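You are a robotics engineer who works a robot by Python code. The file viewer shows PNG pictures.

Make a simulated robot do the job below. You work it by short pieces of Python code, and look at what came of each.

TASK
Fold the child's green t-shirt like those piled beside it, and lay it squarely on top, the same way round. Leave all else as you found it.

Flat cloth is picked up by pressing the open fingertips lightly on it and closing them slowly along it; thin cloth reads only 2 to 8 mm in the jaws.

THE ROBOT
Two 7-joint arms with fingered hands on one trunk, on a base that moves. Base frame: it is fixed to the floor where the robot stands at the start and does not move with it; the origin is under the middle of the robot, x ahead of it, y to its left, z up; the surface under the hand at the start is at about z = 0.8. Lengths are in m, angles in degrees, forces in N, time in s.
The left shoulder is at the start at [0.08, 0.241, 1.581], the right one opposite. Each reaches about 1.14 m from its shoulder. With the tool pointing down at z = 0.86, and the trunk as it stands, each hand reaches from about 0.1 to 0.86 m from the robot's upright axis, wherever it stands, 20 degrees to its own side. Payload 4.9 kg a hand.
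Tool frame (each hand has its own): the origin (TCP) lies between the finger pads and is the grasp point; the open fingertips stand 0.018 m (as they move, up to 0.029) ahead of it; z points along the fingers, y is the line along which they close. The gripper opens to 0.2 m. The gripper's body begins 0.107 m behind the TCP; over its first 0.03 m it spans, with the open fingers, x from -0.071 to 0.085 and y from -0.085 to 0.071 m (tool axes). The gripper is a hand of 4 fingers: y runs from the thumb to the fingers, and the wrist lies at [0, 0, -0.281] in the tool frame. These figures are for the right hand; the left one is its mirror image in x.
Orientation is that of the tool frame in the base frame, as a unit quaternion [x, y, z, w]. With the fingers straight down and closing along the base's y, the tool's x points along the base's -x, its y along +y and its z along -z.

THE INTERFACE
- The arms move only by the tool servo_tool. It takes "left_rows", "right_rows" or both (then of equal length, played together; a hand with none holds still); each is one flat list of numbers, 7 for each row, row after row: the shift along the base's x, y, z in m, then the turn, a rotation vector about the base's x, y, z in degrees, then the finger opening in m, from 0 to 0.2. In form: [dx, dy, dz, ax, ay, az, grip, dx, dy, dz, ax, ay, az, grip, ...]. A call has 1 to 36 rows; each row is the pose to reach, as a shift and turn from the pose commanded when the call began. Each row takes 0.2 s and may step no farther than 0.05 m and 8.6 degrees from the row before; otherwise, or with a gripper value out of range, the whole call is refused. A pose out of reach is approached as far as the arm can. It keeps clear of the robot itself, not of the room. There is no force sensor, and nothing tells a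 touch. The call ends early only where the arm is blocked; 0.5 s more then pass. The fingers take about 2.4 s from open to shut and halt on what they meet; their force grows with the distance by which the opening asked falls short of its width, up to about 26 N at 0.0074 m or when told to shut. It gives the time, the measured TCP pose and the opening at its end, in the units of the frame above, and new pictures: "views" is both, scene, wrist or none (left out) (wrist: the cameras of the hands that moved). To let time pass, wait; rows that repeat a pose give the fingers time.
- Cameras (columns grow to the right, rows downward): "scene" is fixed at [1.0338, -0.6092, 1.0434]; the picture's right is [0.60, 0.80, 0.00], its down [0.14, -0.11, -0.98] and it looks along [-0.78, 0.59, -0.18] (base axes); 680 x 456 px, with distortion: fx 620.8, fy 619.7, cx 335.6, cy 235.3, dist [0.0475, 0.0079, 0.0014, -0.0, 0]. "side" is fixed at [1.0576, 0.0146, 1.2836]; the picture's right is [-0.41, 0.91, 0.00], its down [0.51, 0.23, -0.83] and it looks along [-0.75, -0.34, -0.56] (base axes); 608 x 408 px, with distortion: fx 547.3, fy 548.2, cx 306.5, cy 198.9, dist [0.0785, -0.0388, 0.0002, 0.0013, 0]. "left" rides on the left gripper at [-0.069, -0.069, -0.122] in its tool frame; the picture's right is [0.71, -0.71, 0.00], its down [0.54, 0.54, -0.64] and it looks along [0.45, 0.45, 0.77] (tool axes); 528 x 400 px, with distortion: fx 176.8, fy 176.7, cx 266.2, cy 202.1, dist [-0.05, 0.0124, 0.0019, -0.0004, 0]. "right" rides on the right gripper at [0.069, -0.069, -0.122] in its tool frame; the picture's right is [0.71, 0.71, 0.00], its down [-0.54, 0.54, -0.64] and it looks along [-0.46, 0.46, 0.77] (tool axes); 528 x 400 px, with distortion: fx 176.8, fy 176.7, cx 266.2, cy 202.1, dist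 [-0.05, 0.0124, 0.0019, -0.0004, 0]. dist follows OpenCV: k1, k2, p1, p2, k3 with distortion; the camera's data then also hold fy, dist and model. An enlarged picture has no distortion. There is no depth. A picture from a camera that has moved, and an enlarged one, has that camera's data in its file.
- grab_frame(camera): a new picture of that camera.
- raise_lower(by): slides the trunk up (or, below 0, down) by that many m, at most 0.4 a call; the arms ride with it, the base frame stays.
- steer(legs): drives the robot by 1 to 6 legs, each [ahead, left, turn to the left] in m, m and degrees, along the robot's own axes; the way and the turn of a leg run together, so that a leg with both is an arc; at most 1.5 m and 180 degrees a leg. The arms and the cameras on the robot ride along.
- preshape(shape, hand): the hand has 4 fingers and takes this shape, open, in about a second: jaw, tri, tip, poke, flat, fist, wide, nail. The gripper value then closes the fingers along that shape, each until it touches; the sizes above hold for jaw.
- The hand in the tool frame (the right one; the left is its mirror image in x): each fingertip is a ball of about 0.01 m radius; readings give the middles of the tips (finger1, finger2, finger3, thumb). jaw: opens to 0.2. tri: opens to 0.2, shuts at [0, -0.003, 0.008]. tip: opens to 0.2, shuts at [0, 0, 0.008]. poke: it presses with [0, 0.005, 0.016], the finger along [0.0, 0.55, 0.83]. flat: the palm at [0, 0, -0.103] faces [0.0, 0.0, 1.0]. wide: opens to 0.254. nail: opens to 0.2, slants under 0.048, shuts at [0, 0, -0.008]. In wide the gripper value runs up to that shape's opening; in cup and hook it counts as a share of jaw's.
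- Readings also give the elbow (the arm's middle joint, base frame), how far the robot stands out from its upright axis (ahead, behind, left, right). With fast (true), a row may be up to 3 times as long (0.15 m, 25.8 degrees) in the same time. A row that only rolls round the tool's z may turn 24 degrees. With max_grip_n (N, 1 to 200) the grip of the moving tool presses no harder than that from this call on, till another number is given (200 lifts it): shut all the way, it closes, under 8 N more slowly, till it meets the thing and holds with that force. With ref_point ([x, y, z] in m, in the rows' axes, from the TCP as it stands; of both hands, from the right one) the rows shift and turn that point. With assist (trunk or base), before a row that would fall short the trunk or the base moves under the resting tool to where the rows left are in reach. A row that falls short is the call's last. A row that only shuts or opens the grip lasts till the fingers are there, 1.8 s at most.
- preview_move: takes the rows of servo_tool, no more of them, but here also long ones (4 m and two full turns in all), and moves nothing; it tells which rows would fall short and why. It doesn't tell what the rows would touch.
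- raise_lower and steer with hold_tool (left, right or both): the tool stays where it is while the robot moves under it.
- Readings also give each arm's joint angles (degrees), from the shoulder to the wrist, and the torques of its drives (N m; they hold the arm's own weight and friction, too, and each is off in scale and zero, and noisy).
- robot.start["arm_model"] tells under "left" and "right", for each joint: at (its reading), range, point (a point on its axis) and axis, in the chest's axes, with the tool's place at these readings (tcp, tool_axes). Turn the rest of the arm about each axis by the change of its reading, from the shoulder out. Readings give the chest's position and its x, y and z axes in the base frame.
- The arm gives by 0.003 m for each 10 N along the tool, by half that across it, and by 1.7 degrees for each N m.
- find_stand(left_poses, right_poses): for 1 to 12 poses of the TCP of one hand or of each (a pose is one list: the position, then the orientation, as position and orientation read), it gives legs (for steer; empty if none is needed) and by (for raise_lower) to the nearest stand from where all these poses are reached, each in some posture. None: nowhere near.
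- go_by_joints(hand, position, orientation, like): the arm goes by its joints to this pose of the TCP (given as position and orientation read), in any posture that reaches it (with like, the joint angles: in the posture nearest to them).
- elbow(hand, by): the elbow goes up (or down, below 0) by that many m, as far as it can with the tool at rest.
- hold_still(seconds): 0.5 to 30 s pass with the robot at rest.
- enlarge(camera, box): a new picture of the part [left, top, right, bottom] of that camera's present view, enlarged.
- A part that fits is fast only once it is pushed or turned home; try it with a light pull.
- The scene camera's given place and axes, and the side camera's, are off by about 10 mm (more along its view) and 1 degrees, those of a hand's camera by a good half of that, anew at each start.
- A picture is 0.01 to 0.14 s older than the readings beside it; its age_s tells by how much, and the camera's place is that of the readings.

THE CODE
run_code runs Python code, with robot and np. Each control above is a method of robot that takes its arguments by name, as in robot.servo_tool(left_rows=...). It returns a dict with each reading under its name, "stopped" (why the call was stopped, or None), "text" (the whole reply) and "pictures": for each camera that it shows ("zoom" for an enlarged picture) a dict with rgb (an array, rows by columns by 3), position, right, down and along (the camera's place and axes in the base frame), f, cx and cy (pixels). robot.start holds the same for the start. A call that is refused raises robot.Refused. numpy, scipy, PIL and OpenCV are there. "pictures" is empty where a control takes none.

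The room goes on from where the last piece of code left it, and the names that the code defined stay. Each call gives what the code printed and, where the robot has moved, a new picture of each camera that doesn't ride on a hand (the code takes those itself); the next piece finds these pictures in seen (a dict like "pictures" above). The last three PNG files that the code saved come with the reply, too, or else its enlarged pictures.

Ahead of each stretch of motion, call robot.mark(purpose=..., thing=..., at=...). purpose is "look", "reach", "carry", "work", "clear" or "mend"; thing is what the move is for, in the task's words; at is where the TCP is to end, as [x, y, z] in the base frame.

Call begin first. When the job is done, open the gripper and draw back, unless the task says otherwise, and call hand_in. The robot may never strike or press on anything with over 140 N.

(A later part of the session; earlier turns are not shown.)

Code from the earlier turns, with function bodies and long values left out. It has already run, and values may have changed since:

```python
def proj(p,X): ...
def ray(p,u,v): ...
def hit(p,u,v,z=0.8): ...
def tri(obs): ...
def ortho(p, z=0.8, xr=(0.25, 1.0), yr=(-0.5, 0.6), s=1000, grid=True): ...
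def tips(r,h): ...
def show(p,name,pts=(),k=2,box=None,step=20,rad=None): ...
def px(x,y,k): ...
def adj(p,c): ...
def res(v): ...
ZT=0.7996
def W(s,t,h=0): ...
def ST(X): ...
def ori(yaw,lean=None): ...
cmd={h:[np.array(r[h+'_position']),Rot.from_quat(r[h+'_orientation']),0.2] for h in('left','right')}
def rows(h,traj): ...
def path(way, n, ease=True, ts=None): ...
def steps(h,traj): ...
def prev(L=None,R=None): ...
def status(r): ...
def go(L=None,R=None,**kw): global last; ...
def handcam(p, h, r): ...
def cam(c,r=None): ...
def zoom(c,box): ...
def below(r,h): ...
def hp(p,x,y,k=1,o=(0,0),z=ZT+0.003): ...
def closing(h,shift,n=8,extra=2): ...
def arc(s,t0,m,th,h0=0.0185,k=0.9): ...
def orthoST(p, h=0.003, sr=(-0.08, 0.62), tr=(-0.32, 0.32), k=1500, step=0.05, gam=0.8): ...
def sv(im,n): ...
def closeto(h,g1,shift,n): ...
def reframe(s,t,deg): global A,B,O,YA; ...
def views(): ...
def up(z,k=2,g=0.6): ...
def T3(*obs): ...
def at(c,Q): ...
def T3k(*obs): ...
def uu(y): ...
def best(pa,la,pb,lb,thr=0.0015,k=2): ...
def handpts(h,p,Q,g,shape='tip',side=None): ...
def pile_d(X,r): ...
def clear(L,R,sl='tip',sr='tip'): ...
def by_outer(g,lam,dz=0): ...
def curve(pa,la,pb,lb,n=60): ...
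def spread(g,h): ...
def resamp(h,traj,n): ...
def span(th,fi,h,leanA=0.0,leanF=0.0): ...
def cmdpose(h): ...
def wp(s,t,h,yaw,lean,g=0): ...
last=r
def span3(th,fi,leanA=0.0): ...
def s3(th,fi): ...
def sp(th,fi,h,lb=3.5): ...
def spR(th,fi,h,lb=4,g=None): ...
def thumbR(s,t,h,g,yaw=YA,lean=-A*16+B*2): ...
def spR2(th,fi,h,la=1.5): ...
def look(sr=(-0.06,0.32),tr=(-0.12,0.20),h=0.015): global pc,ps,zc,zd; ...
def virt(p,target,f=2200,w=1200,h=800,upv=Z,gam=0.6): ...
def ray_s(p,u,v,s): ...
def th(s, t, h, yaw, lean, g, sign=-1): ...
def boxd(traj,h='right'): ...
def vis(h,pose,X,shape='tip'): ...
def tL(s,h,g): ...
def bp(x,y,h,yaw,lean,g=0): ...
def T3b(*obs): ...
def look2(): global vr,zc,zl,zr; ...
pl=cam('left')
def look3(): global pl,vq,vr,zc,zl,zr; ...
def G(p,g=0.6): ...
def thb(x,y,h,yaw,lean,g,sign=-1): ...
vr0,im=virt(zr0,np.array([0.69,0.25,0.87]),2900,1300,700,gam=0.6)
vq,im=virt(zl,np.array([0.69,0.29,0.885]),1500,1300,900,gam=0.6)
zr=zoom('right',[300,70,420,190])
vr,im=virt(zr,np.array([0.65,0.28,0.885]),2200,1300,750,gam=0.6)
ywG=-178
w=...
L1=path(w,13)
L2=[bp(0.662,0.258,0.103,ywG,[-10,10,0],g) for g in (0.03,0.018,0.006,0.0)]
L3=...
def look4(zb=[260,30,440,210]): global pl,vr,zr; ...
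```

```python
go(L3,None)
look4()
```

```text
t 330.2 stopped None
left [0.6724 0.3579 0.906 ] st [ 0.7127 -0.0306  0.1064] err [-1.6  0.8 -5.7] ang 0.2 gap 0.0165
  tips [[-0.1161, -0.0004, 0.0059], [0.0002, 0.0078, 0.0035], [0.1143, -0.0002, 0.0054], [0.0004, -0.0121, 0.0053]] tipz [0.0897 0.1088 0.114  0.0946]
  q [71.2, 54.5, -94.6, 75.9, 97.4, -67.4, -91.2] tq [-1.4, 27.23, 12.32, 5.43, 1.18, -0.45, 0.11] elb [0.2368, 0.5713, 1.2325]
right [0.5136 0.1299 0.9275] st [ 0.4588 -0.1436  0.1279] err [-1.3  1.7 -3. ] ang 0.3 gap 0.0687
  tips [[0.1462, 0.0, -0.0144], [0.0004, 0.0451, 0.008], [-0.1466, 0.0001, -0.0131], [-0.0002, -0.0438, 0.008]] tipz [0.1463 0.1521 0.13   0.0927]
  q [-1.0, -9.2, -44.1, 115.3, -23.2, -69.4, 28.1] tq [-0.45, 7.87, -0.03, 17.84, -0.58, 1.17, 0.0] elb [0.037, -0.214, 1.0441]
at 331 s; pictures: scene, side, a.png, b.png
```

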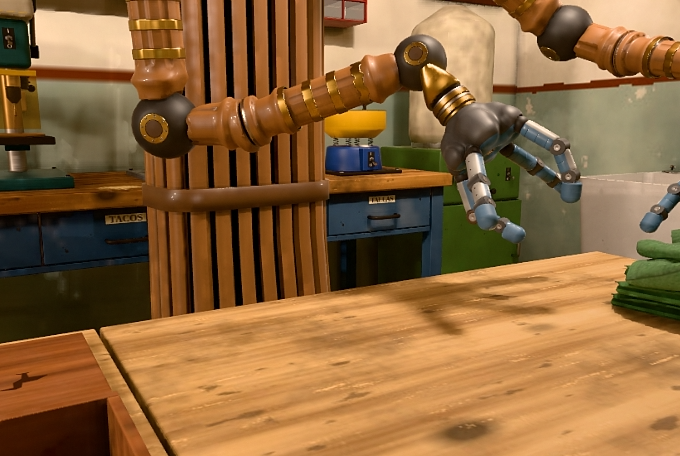

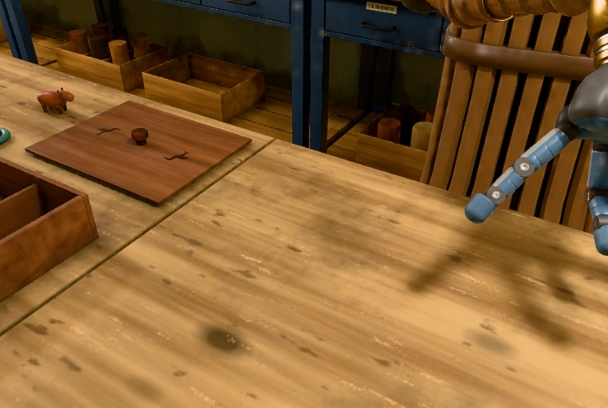

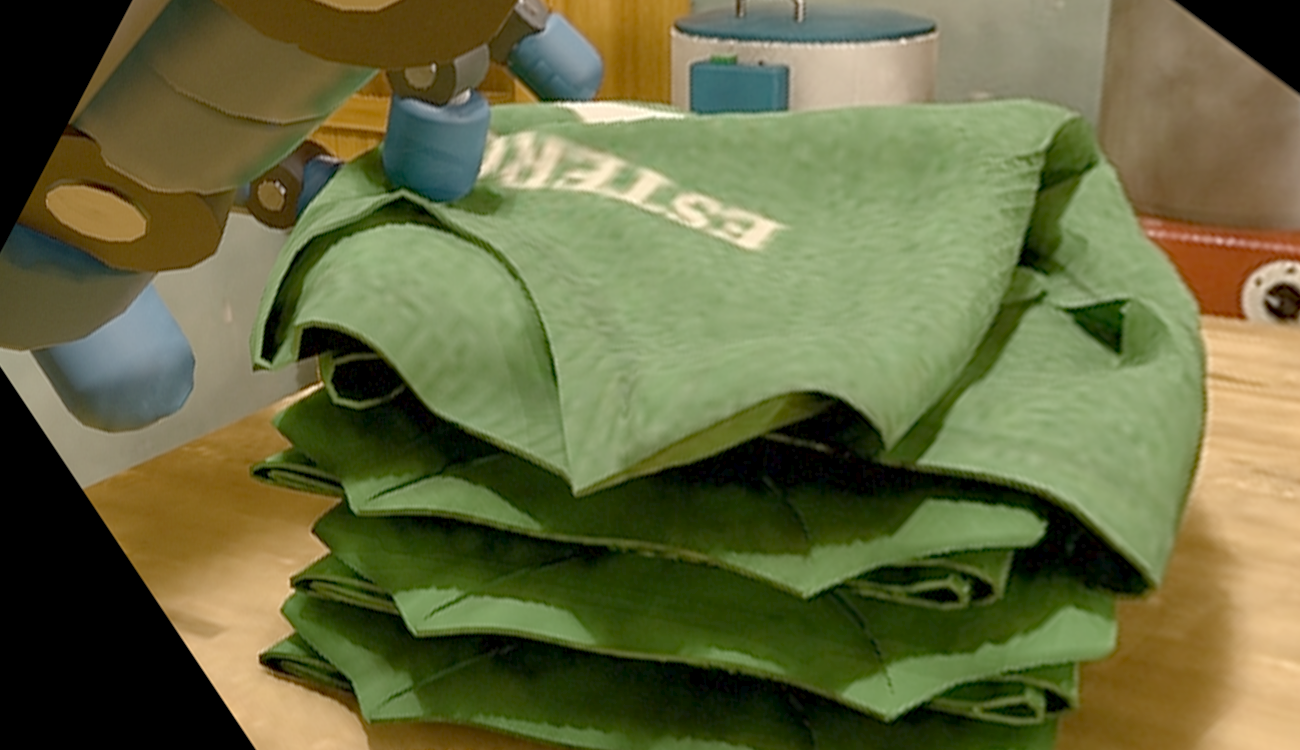

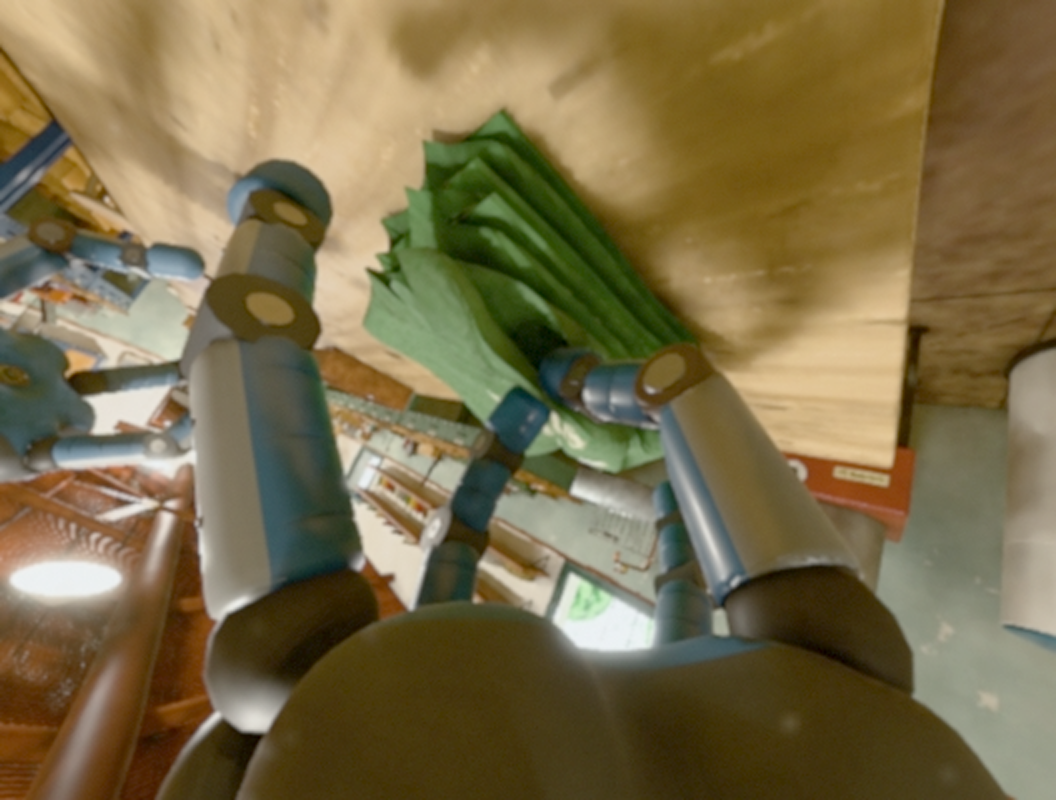

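```python
zr=zoom('right',[262,110,362,210]); vr,im=virt(zr,np.array([0.66,0.19,0.865]),2600,1300,850,gam=0.55); sv(im,'a')
zc=zoom('scene',[600,230,680,320]); sv(up(zc,1.8,0.6),'b')
vr1,_=virt(zoom('right',[260,30,440,210]),np.array([0.63,0.265,0.875]),1400,1300,750,gam=0.6)
for nm,o in dict(corner=((vr0,512,505,1),(vr1,1150,592,1)),hemTop=((vr0,470,400,1),(vr1,1050,495,1)),peak=((vr0,795,316,1),(vr1,1130,300,1)),k=((vr0,925,388,1),(vr1,1200,320,1))).items():
    print(nm,T3b(*o))
```

```text
corner (array([0.6284, 0.1608, 0.0448]), [0.0007, 0.0007])
hemTop (array([0.6228, 0.1806, 0.0659]), [0.0009, 0.0009])
peak (array([0.7023, 0.1737, 0.0838]), [0.0016, 0.0016])
k (array([0.7307, 0.1579, 0.0696]), [0.0012, 0.0012])
at 331 s; pictures: a.png, b.png
```

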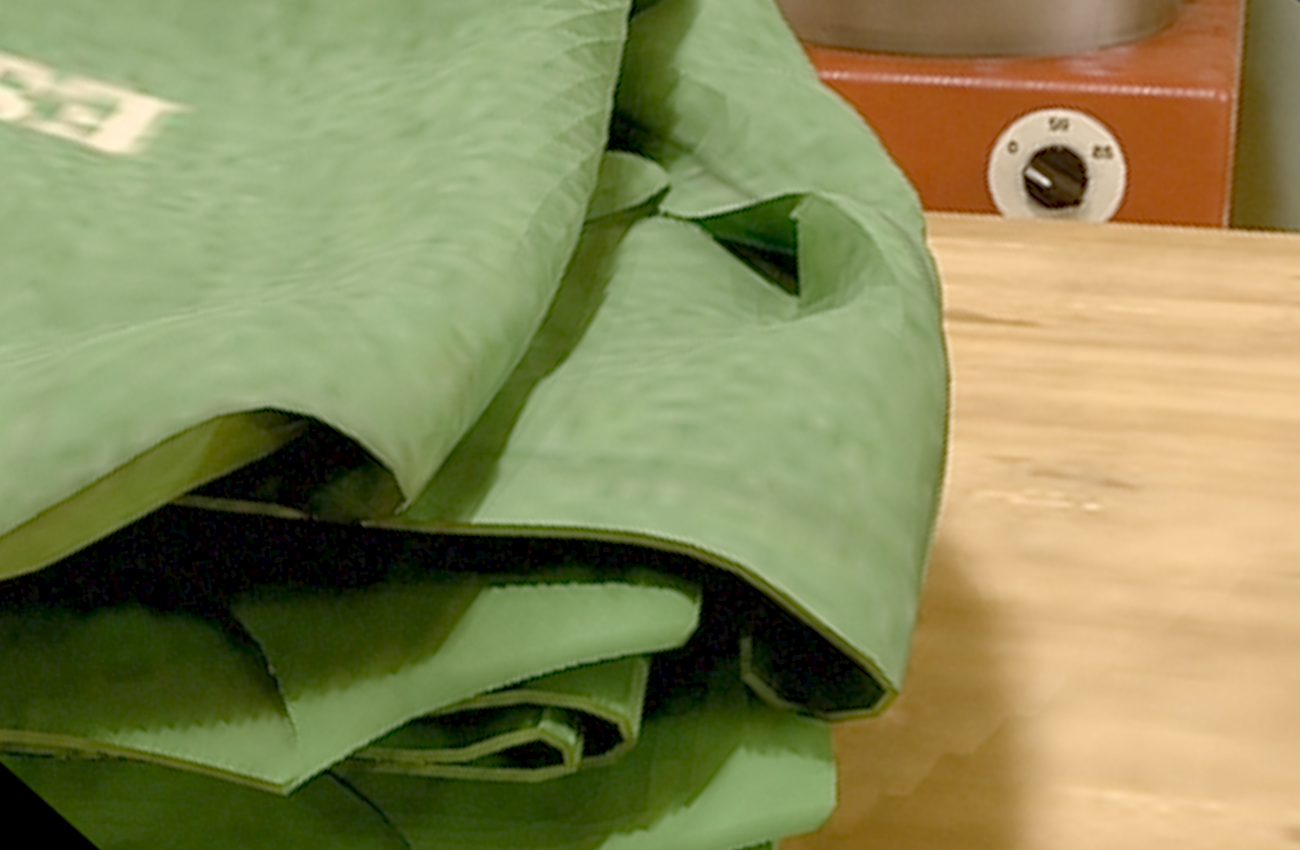

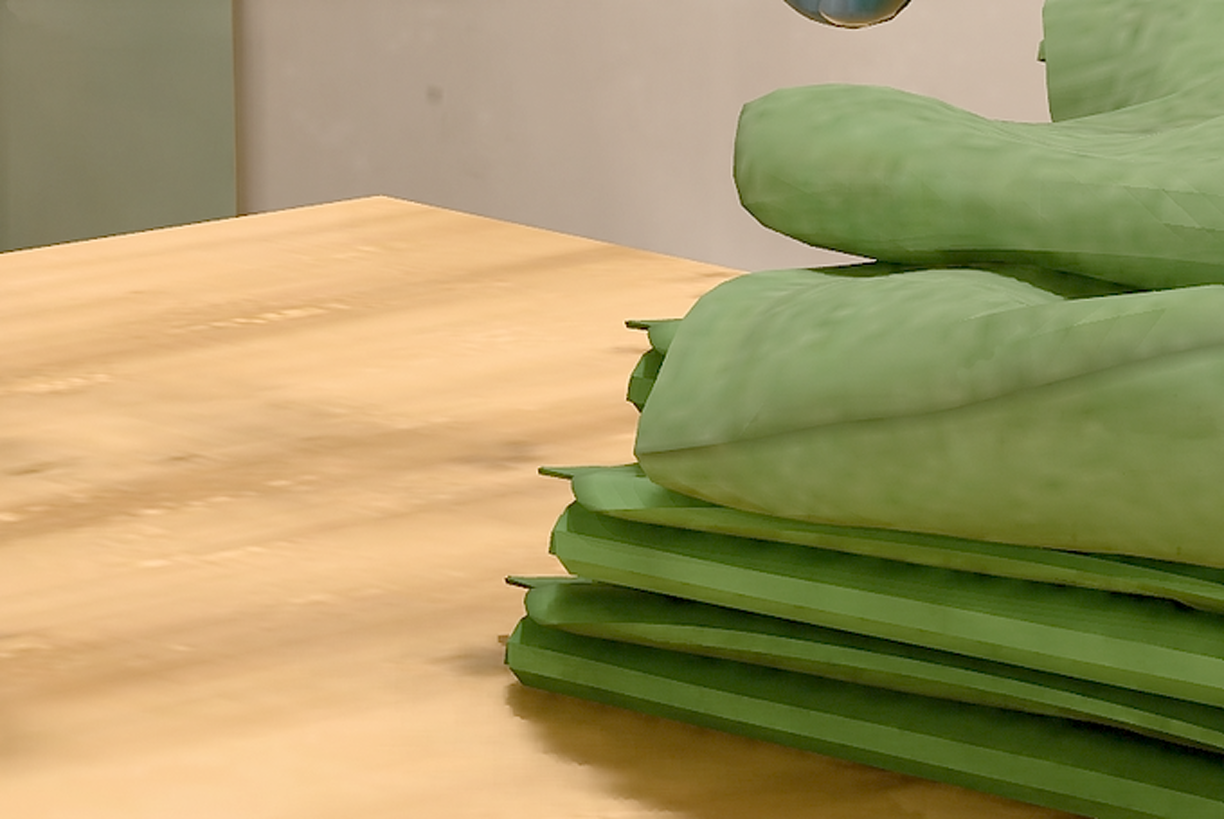

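```python
def ray_y(p,u,v,y):
    d=p['along']+(u-p['cx'])/p['f']*p['right']+(v-p['cy'])/p['f']*p['down']; c=np.array(p['position'])
    return (c+d*(y-c[1])/d[1]-[0,0,ZT]).round(4)
for u,v in ((540,509),(620,500),(720,487),(860,462)): print(ray_y(vr0,u,v,0.166))
for nm,o in dict(p2=((vr0,428,581,1),(vr1,1078,690,1)),p2top=((vr0,440,530,1),(vr1,1115,645,1)),p3=((vr0,375,658,1),(vr1,1030,775,1)),p1=((vr0,400,478,1),(vr1,1005,590,1))).items(): print(nm,T3b(*o))
ywF=-20; dF=np.array([np.sin(np.radians(20)),np.cos(np.radians(20)),0]); eF=np.array([dF[1],-dF[0],0])
def lnF(a,b=7): return -a*dF-b*eF
w=[cmd['right'],thb(0.575,0.085,0.07,-42,[-31,-33,0],0.06),thb(0.628,0.118,0.032,ywF,lnF(50),0.052),thb(0.644,0.153,0.0265,ywF,lnF(50),0.05)]
R1=path(w,15)
R2=[thb(0.645,0.156,0.035,ywF,lnF(50),0.038),thb(0.646,0.158,0.044,ywF,lnF(50),0.026),thb(0.647,0.160,0.053,ywF,lnF(50),0.014),thb(0.647,0.162,0.060,ywF,lnF(50),0.005),thb(0.647,0.163,0.062,ywF,lnF(50),0.0)]
print(steps('right',R1+R2)); o=clear(None,R1+R2); prev(None,R1+R2)
print([ (r[0]+r[1].apply([0,0.01+r[2]/2,0.008])-[0,0,ZT]).round(3).tolist() for r in R1[-4:]+R2])
print([ (r[0]+r[1].apply([-0.116,0,0.006])-[0,0,ZT]).round(3).tolist() for r in R2[-1:]],[ (r[0]+r[1].apply([0.116,0,0.006])-[0,0,ZT]).round(3).tolist() for r in R2[-1:]])
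```

```text
[0.6362 0.166  0.0421]
[0.6559 0.166  0.0433]
[0.681  0.166  0.0454]
[0.7169 0.166  0.0499]
p2 (array([0.6117, 0.171 , 0.0279]), [0.0028, 0.0028])
p2top (array([0.6127, 0.1655, 0.0397]), [0.0016, 0.0016])
p3 (array([0.6017, 0.1772, 0.011 ]), [0.0052, 0.0052])
p1 (array([0.6079, 0.1856, 0.0495]), [0.0016, 0.0016])
(np.float64(0.0176), np.float64(4.9))
hands [109, 114, 119, 124, 129, 135, 141, 147, 151, 153, 154, 153, 148, 132, 118, 117, 118, 118, 112, 112]
pile [25, 25, 25, 25, 25, 25, 25, 25, 25, 25, 25, 22, 14, 11, 4, 1, -1, -3, -4, -5]
lowL [82, 82, 82, 82, 82, 82, 82, 82, 82, 82, 82, 82, 82, 82, 82, 82, 82, 82, 82, 82]
lowR [80, 79, 77, 74, 70, 66, 61, 55, 48, 38, 28, 20, 15, 12, 11, 18, 26, 34, 41, 42]
every row is in reach
right fingertips at the last pose, as now bent (base frame): [[0.507, 0.211, 0.864], [0.656, 0.198, 0.9], [0.775, 0.099, 0.894], [0.641, 0.142, 0.832]]
[[0.637, 0.157, 0.09], [0.643, 0.167, 0.085], [0.65, 0.182, 0.082], [0.656, 0.197, 0.08], [0.655, 0.192, 0.079], [0.654, 0.187, 0.079], [0.653, 0.181, 0.079], [0.651, 0.178, 0.079], [0.65, 0.175, 0.077]]
[[0.754, 0.123, 0.083]] [[0.542, 0.213, 0.059]]
at 331 s; pictures: scene, side
```

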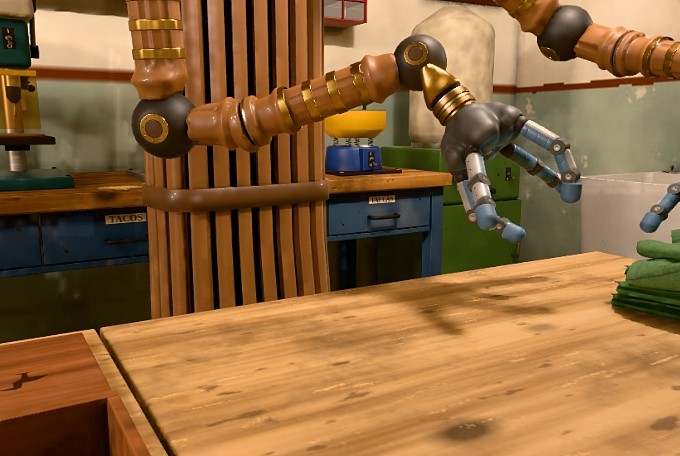

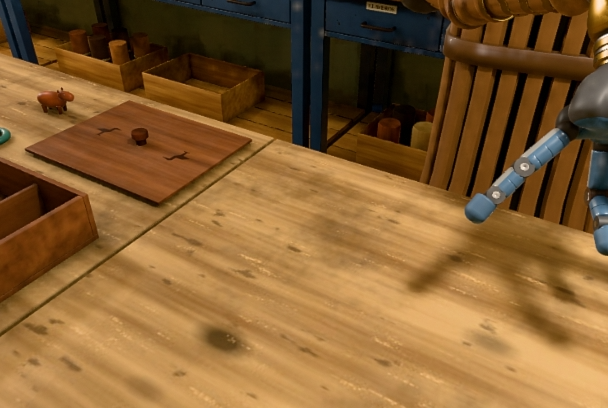

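```python
w=[cmd['right'],thb(0.575,0.085,0.075,-42,[-31,-33,0],0.06),thb(0.626,0.112,0.042,ywF,lnF(49),0.054),thb(0.640,0.140,0.036,ywF,lnF(49),0.052)]
R1=path(w,14)
print(steps('right',R1))
robot.mark(purpose='mend',thing="green t-shirt (right side fold of the under half)",at=[float(x) for x in R1[-1][0]])
go(None,R1)
print(tips(last,'right')-[0,0,ZT])
pr=cam('right'); sv(up(pr,2,0.6),'b')
zr=zoom('right',[190,90,380,240]); vr,im=virt(zr,np.array([0.655,0.175,0.86]),1100,1300,850,gam=0.55); sv(im,'a')
zc=zoom('scene',[580,220,680,330]); sv(up(zc,1.8,0.6),'c')
```

```text
(np.float64(0.0164), np.float64(5.2))
t 333.8 stopped None
left [0.6724 0.3576 0.9062] st [ 0.7124 -0.0306  0.1066] err [-1.6  0.5 -5.5] ang 0.2 gap 0.0165
  tips [[-0.1161, -0.0004, 0.0059], [-0.0002, 0.0069, 0.0024], [0.1143, -0.0002, 0.0054], [0.0004, -0.0121, 0.0053]] tipz [0.0898 0.1092 0.1143 0.0948]
  q [71.4, 54.5, -94.7, 76.2, 97.2, -67.3, -91.0] tq [-0.89, 27.44, 12.39, 5.33, 1.26, -0.53, 0.08] elb [0.2344, 0.5721, 1.2289]
right [0.6436 0.1589 0.8623] st [ 0.5119 -0.0214  0.0627] err [ 0.   1.5 -5.6] ang 0.4 gap 0.0506
  tips [[0.1464, 0.0003, -0.013], [0.0002, 0.035, 0.0094], [-0.1414, 0.0003, -0.0088], [-0.0002, -0.0352, 0.0075]] tipz [0.0564 0.0828 0.0832 0.0314]
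  q [-0.4, 7.0, -27.3, 89.1, 34.2, -55.5, -50.5] tq [-0.4, 18.94, 2.51, 17.95, 0.9, 0.97, -0.1] elb [0.1706, -0.2199, 1.0505]
[[0.50492385 0.20718691 0.05642701]
 [0.65323925 0.18748538 0.08278384]
 [0.77004842 0.09837103 0.08315802]
 [0.63993849 0.14147674 0.03142136]]
at 334 s; pictures: scene, side, b.png, a.png, c.png
```

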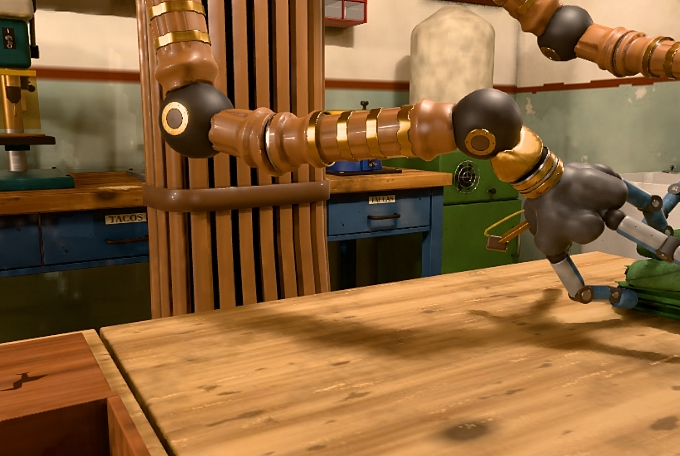

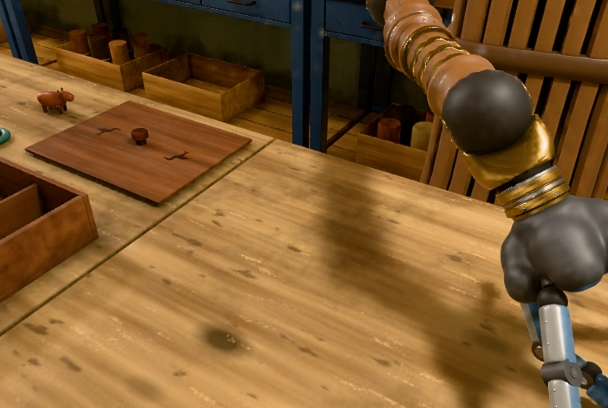

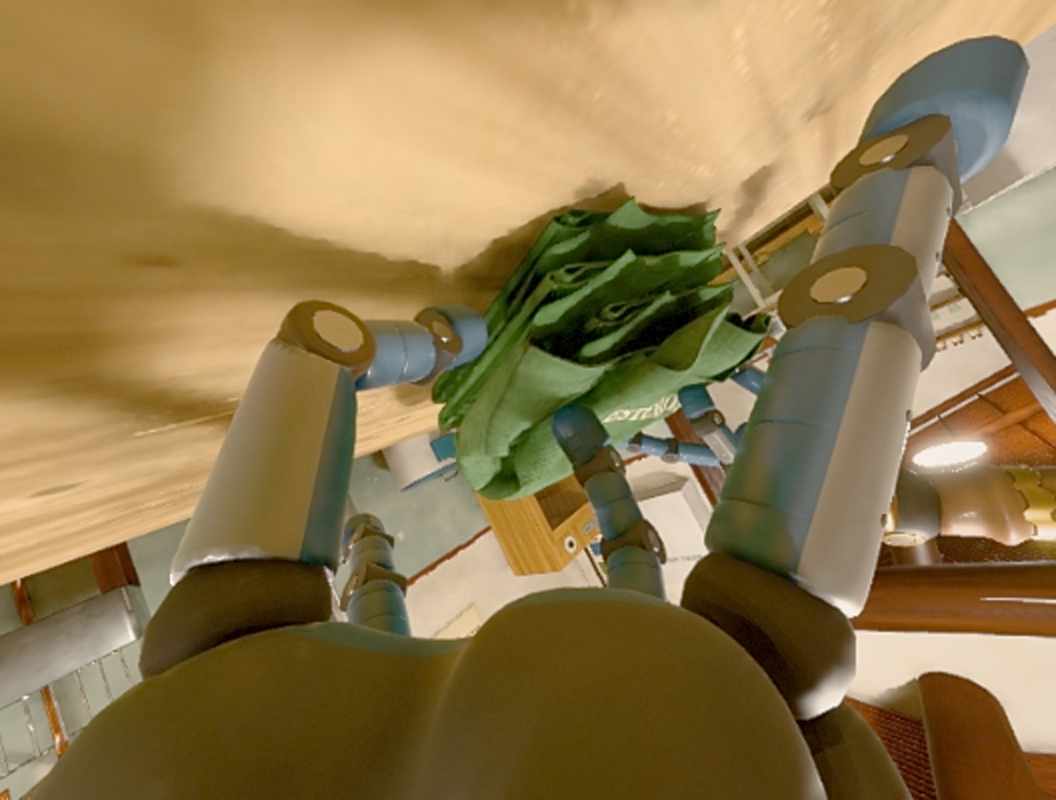

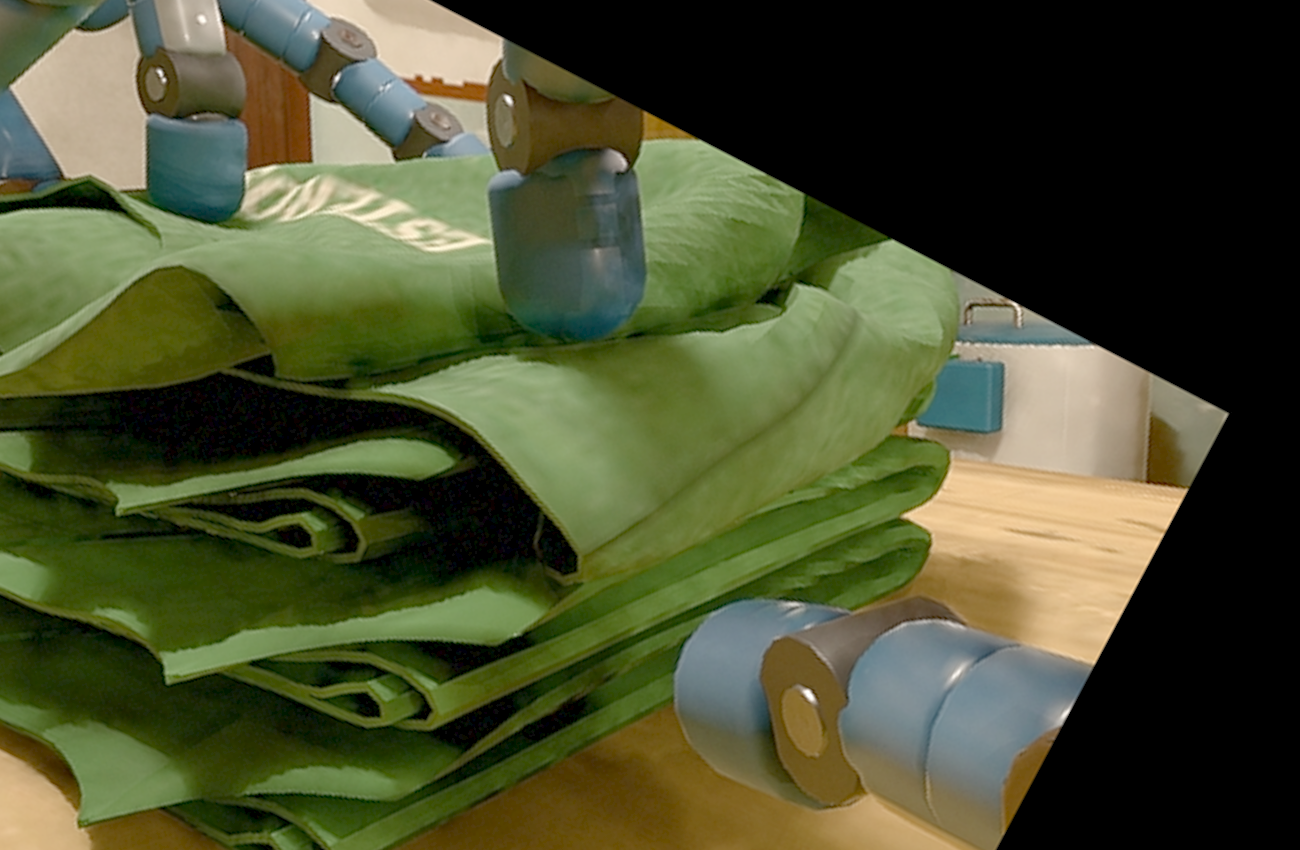

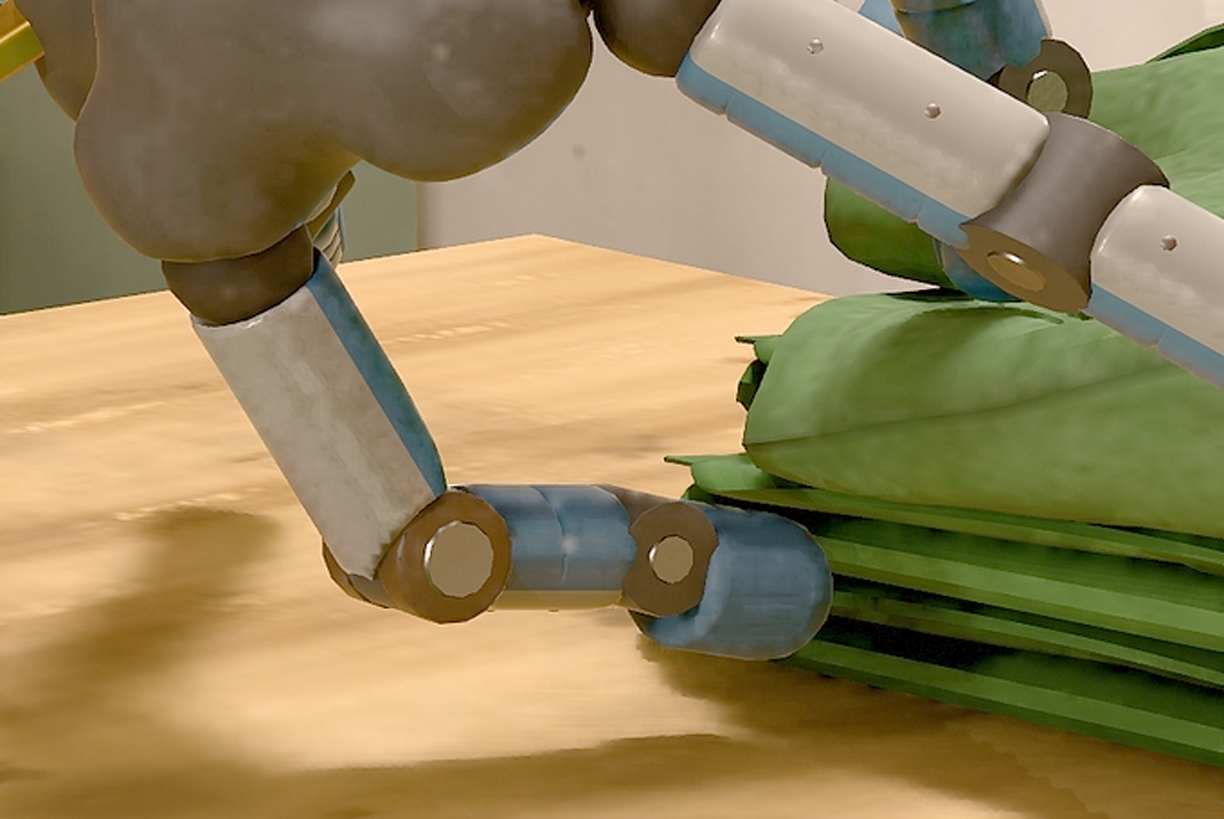

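```python
def fi(x,y,h,yaw,lean,g): return thb(x,y,h,yaw,lean,g,sign=1)
R2=[fi(0.652,0.183,0.087,ywF,lnF(49),0.041),fi(0.651,0.181,0.085,ywF,lnF(49),0.031),fi(0.651,0.181,0.085,ywF,lnF(49),0.021),fi(0.651,0.181,0.084,ywF,lnF(49),0.012),fi(0.651,0.181,0.084,ywF,lnF(49),0.005),fi(0.651,0.181,0.084,ywF,lnF(49),0.0)]
print(steps('right',R2))
go(None,R2)
print(tips(last,'right')-[0,0,ZT])
def look5(t=[0.655,0.19,0.865],f=1100):
    global zr,vr,zc
    zr=zoom('right',[190,70,400,240]); vr,im=virt(zr,np.array(t),f,1300,850,gam=0.55); sv(im,'a')
    zc=zoom('scene',[580,220,680,330]); sv(up(zc,1.6,0.6),'c')
look5()
```

```text
(np.float64(0.005), np.float64(0.0))
t 335.5 stopped None
left [0.6723 0.3576 0.9063] st [ 0.7124 -0.0307  0.1067] err [-1.7  0.5 -5.4] ang 0.2 gap 0.0165
  tips [[-0.1161, -0.0004, 0.0059], [-0.0002, 0.0069, 0.0024], [0.1143, -0.0002, 0.0054], [0.0004, -0.0121, 0.0053]] tipz [0.0899 0.1093 0.1144 0.0949]
  q [71.4, 54.5, -94.7, 76.2, 97.2, -67.3, -91.0] tq [-1.01, 27.6, 12.37, 5.34, 1.28, -0.47, 0.05] elb [0.2344, 0.5721, 1.2289]
right [0.6462 0.171  0.8777] st [ 0.5242 -0.0211  0.0781] err [-0.1  1.7 -3.6] ang 0.4 gap 0.0
  tips [[0.1466, 0.0, -0.0136], [0.0003, 0.011, 0.0085], [-0.146, 0.0007, -0.0128], [0.0011, -0.01, 0.0092]] tipz [0.072  0.0808 0.1019 0.0645]
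  q [-1.4, 8.2, -27.7, 89.7, 33.2, -56.2, -47.9] tq [-0.43, 20.0, 2.75, 17.92, 1.01, 1.12, -0.02] elb [0.1807, -0.2191, 1.0531]
[[0.50707159 0.21877315 0.07197367]
 [0.65098598 0.18378047 0.08076343]
 [0.77551252 0.10626901 0.10194327]
 [0.64661612 0.17122116 0.06447547]]
at 336 s; pictures: scene, side, a.png, c.png
```

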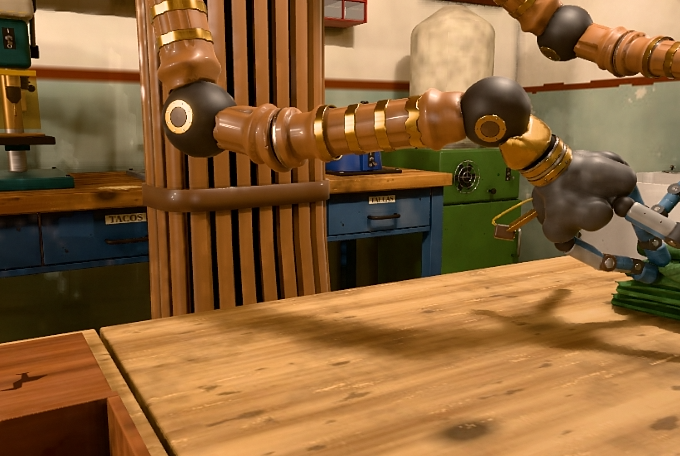

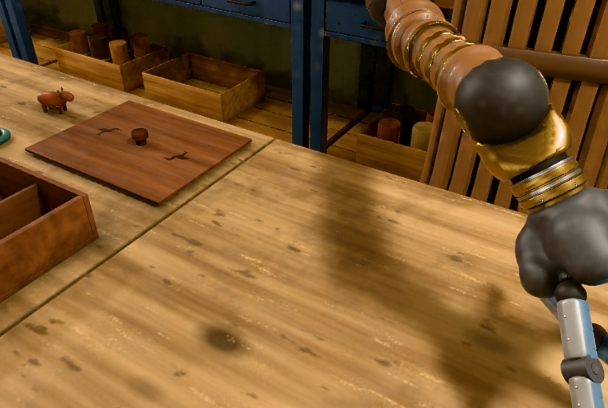

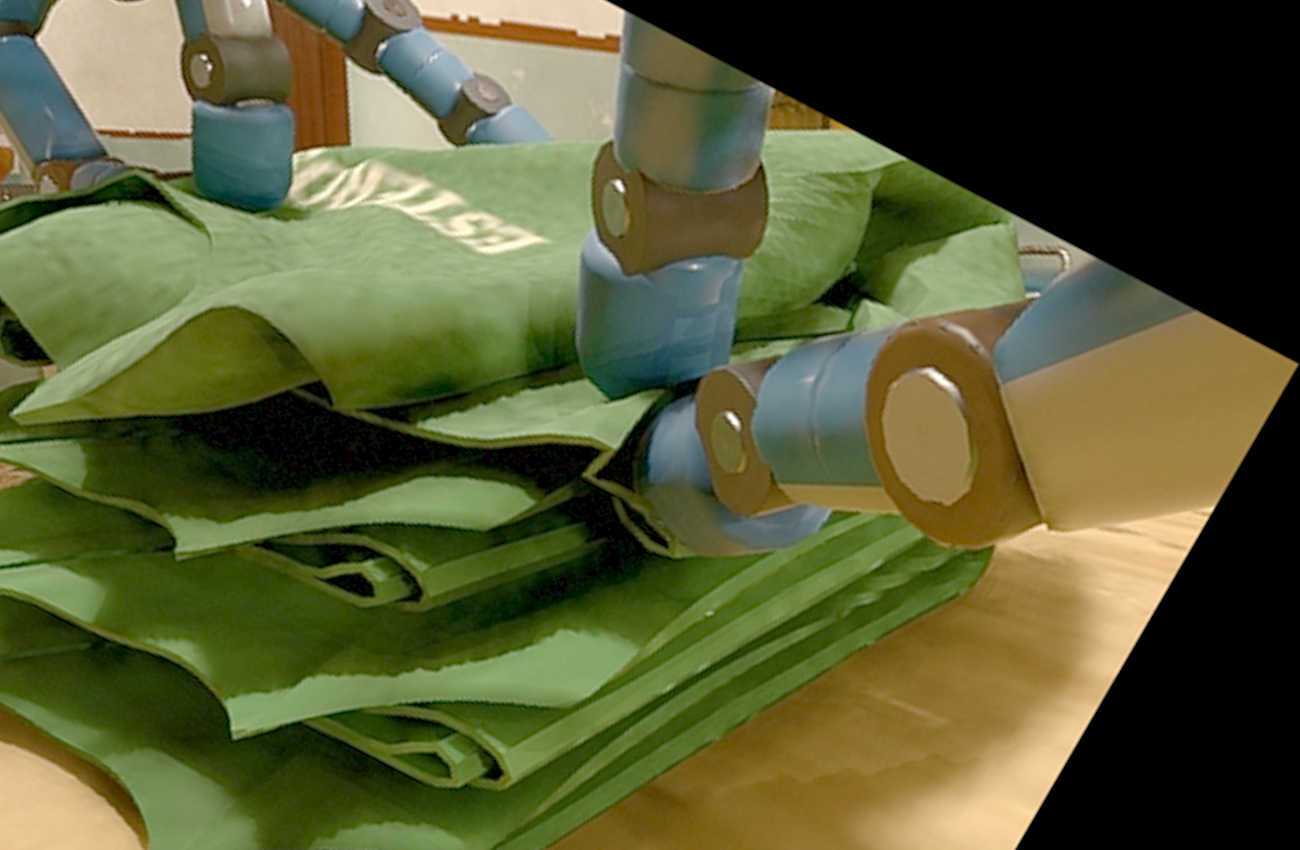

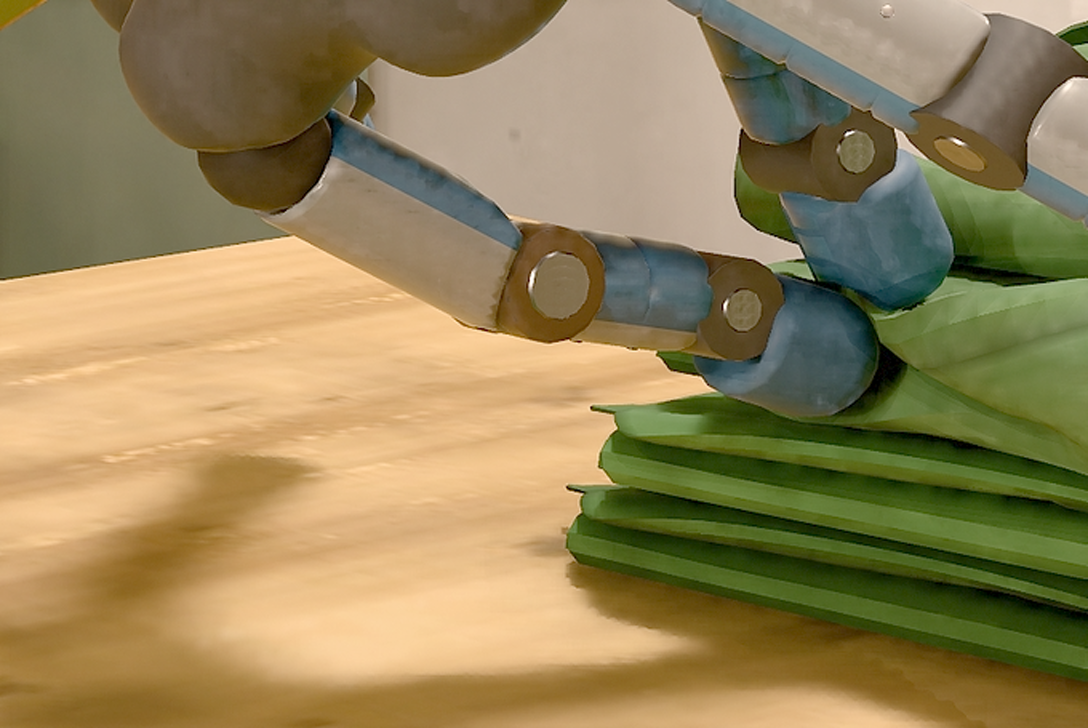

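```python
w=[cmd['right'],bp(0.648,0.188,0.092,ywF,lnF(44),0),bp(0.645,0.212,0.097,ywF,lnF(36),0),bp(0.642,0.232,0.090,ywF,lnF(30),0)]
R3=path(w,10)
p,Q,g=cmd['left']
L3=path([cmd['left'],(p+np.array([0.002,0.018,0.004]),Q,0)],10)
print(steps('right',R3)); o=clear(L3,R3); prev(L3,R3)
go(L3,R3)
print(tips(last,'right')-[0,0,ZT])
look5([0.655,0.22,0.875],1000)
pl=cam('left'); sv(up(pl,2,0.6),'b')
```

```text
(np.float64(0.0077), np.float64(2.4))
hands [103, 99, 95, 91, 87, 82, 78, 74, 71, 69]
pile [3, 8, 13, 16, 18, 20, 20, 18, 16, 14]
lowL [83, 83, 83, 84, 84, 85, 85, 86, 86, 86]
lowR [56, 63, 68, 70, 72, 73, 72, 70, 68, 66]
every row is in reach
left fingertips at the last pose, as now bent (base frame): [[0.561, 0.363, 0.895], [0.675, 0.368, 0.914], [0.79, 0.38, 0.919], [0.676, 0.381, 0.9]]
right fingertips at the last pose, as now bent (base frame): [[0.51, 0.277, 0.882], [0.645, 0.24, 0.886], [0.763, 0.177, 0.912], [0.64, 0.225, 0.877]]
t 338.6 stopped None
left [0.6743 0.3753 0.911 ] st [ 0.7302 -0.032   0.1114] err [-1.7  0.2 -4.7] ang 0.2 gap 0.0165
  tips [[-0.1161, -0.0004, 0.0059], [-0.0002, 0.0069, 0.0024], [0.1143, -0.0002, 0.0054], [0.0004, -0.0121, 0.0053]] tipz [0.0946 0.114  0.1191 0.0996]
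  q [71.6, 55.5, -94.4, 75.0, 98.6, -68.1, -92.4] tq [-0.71, 27.92, 12.48, 5.17, 1.24, -0.49, 0.1] elb [0.2338, 0.5767, 1.2368]
right [0.6394 0.2275 0.8926] st [ 0.5784 -0.0384  0.093 ] err [-0.4 -1.1 -3.9] ang 0.5 gap 0.0
  tips [[0.1153, -0.0001, 0.0064], [-0.0008, 0.0056, 0.0104], [-0.1231, -0.001, 0.0033], [-0.0004, -0.0105, 0.0116]] tipz [0.0733 0.087  0.1048 0.0779]
  q [-10.4, 20.7, -34.6, 85.8, 17.3, -72.3, -24.2] tq [-0.44, 25.59, 5.0, 16.73, 0.39, 0.9, 0.02] elb [0.2617, -0.1839, 1.0857]
[[0.535188   0.27317711 0.07328909]
 [0.64462455 0.23623754 0.08695688]
 [0.75327467 0.18212414 0.10479371]
 [0.64028157 0.22361797 0.0778632 ]]
at 339 s; pictures: scene, side, a.png, c.png, b.png
```

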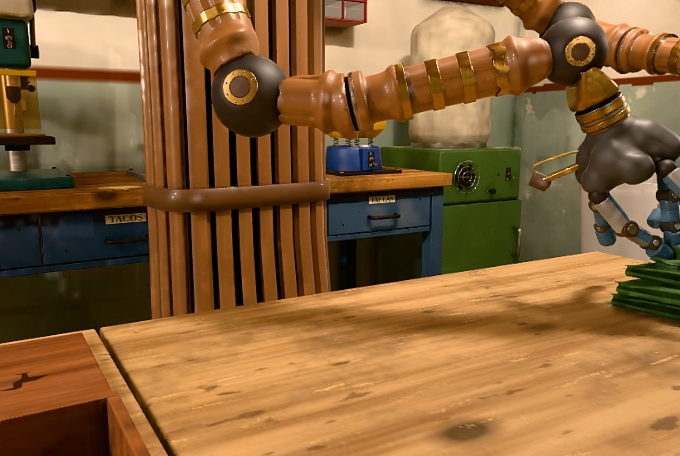

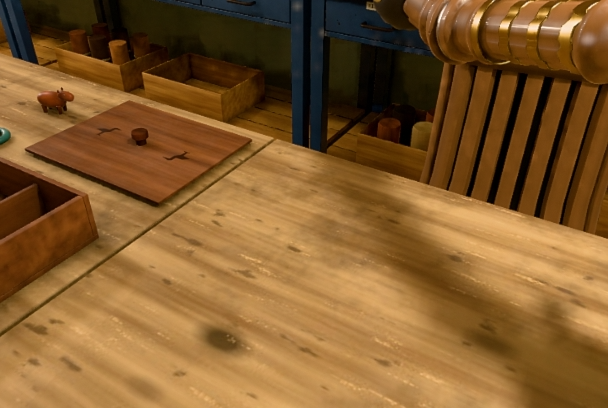

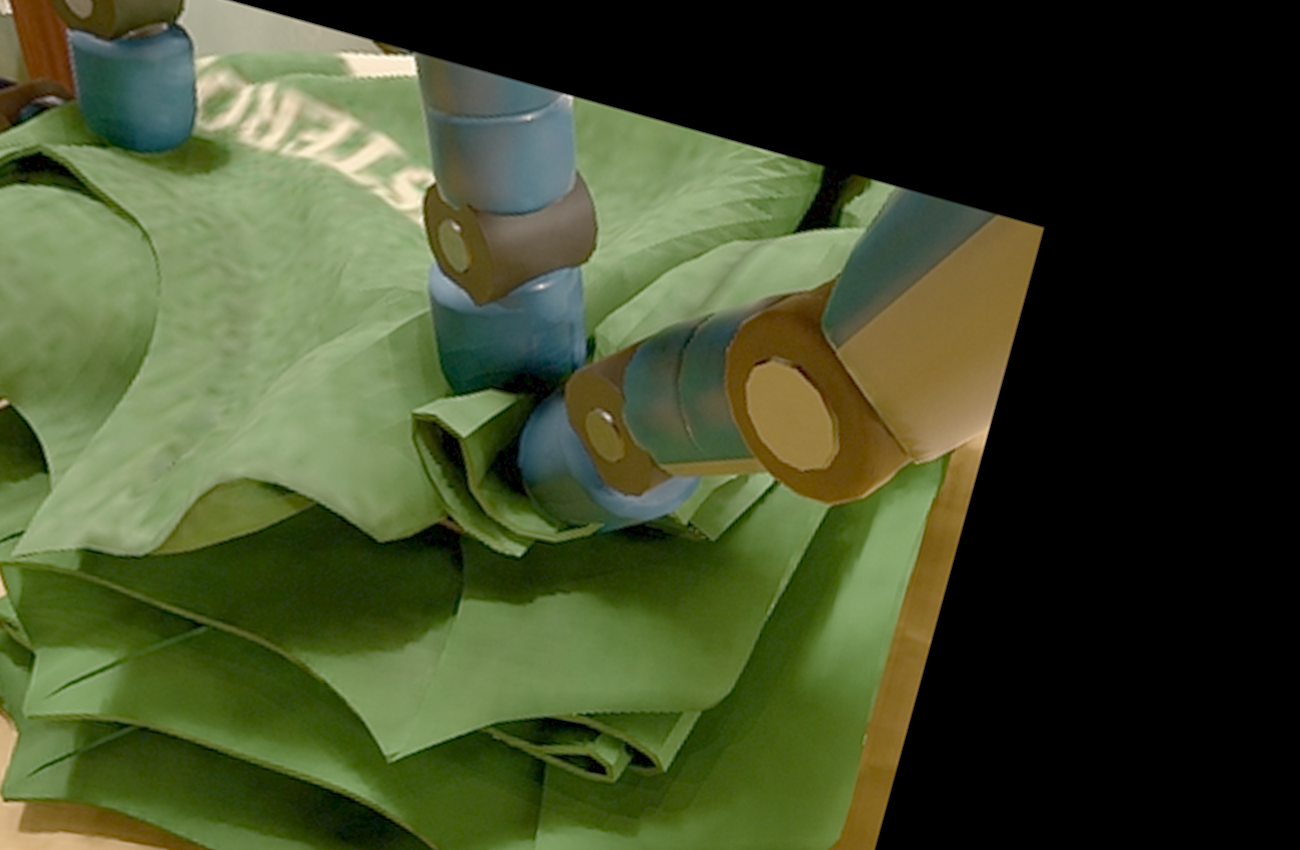

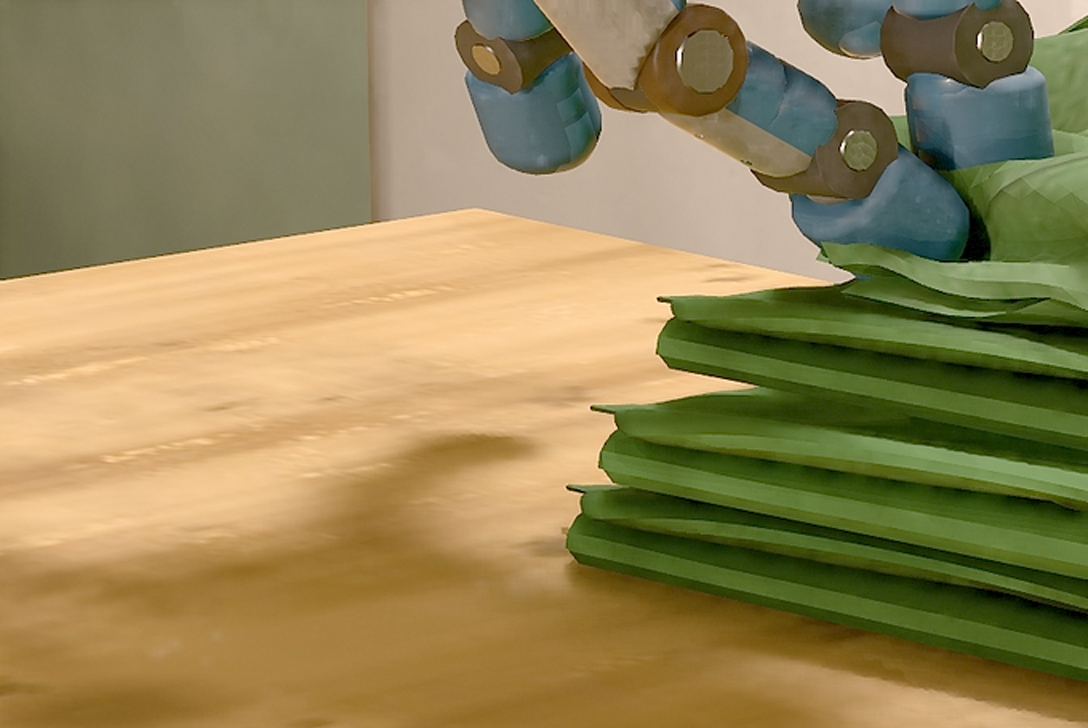

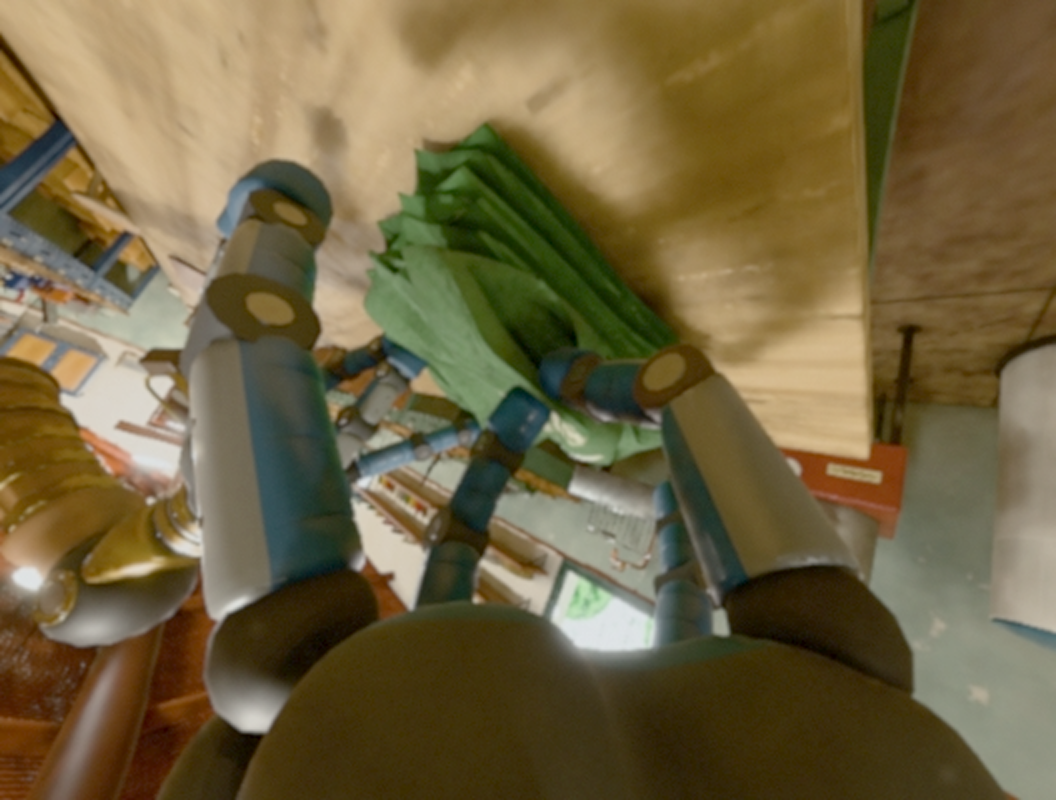

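```python
p,Q,g=cmd['right']
R1=[bp(0.641,0.230,0.092,ywF,lnF(30),0.010),bp(0.640,0.227,0.097,ywF,lnF(30),0.020),bp(0.640,0.225,0.108,ywF,lnF(31),0.030),bp(0.642,0.225,0.122,ywF,lnF(32),0.040),bp(0.644,0.226,0.132,ywF,lnF(33),0.046)]
print(steps('right',R1)); o=clear(None,R1)
go(None,R1)
print(tips(last,'right')-[0,0,ZT])
zr=zoom('right',[160,50,400,240]); vr,im=virt(zr,np.array([0.665,0.235,0.875]),1150,1300,850,gam=0.55); sv(im,'a')
zc=zoom('scene',[590,220,680,320]); sv(up(zc,1.6,0.6),'c')
sv(ortho(G(zr),0.878,(0.56,0.86),(0.10,0.44),2600),'b')
```

```text
(np.float64(0.0141), np.float64(1.0))
hands [80, 80, 79, 77, 76]
pile [13, 16, 24, 33, 33]
lowL [86, 86, 86, 86, 86]
lowR [71, 73, 81, 92, 100]
t 340.1 stopped None
left [0.6742 0.3753 0.9109] st [ 0.7301 -0.0321  0.1113] err [-1.8  0.2 -4.8] ang 0.2 gap 0.0165
  tips [[-0.1161, -0.0004, 0.0059], [-0.0002, 0.0069, 0.0024], [0.1143, -0.0002, 0.0054], [0.0004, -0.0121, 0.0053]] tipz [0.0945 0.1139 0.119  0.0995]
  q [71.6, 55.5, -94.4, 75.0, 98.6, -68.1, -92.4] tq [-1.1, 28.59, 12.29, 5.01, 1.22, -0.5, 0.06] elb [0.2338, 0.5767, 1.2368]
right [0.6422 0.2234 0.935 ] st [ 0.5749 -0.0349  0.1354] err [ 0.6  1.2 -3.3] ang 0.4 gap 0.0411
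  tips [[0.1448, -0.0002, -0.0118], [0.0003, 0.0303, 0.0087], [-0.1465, 0.0001, -0.0129], [0.0, -0.0319, 0.0075]] tipz [0.1276 0.1445 0.164  0.1119]
  q [-8.9, 20.0, -33.7, 91.3, 18.9, -74.7, -25.4] tq [-0.5, 26.12, 4.95, 16.76, 0.39, 1.07, -0.02] elb [0.2614, -0.1887, 1.0845]
[[0.50529149 0.27136875 0.12756544]
 [0.65214379 0.25190365 0.14448477]
 [0.77330232 0.16318896 0.16395664]
 [0.63639529 0.20128636 0.11192337]]
at 340 s; pictures: scene, side, a.png, c.png, b.png
```

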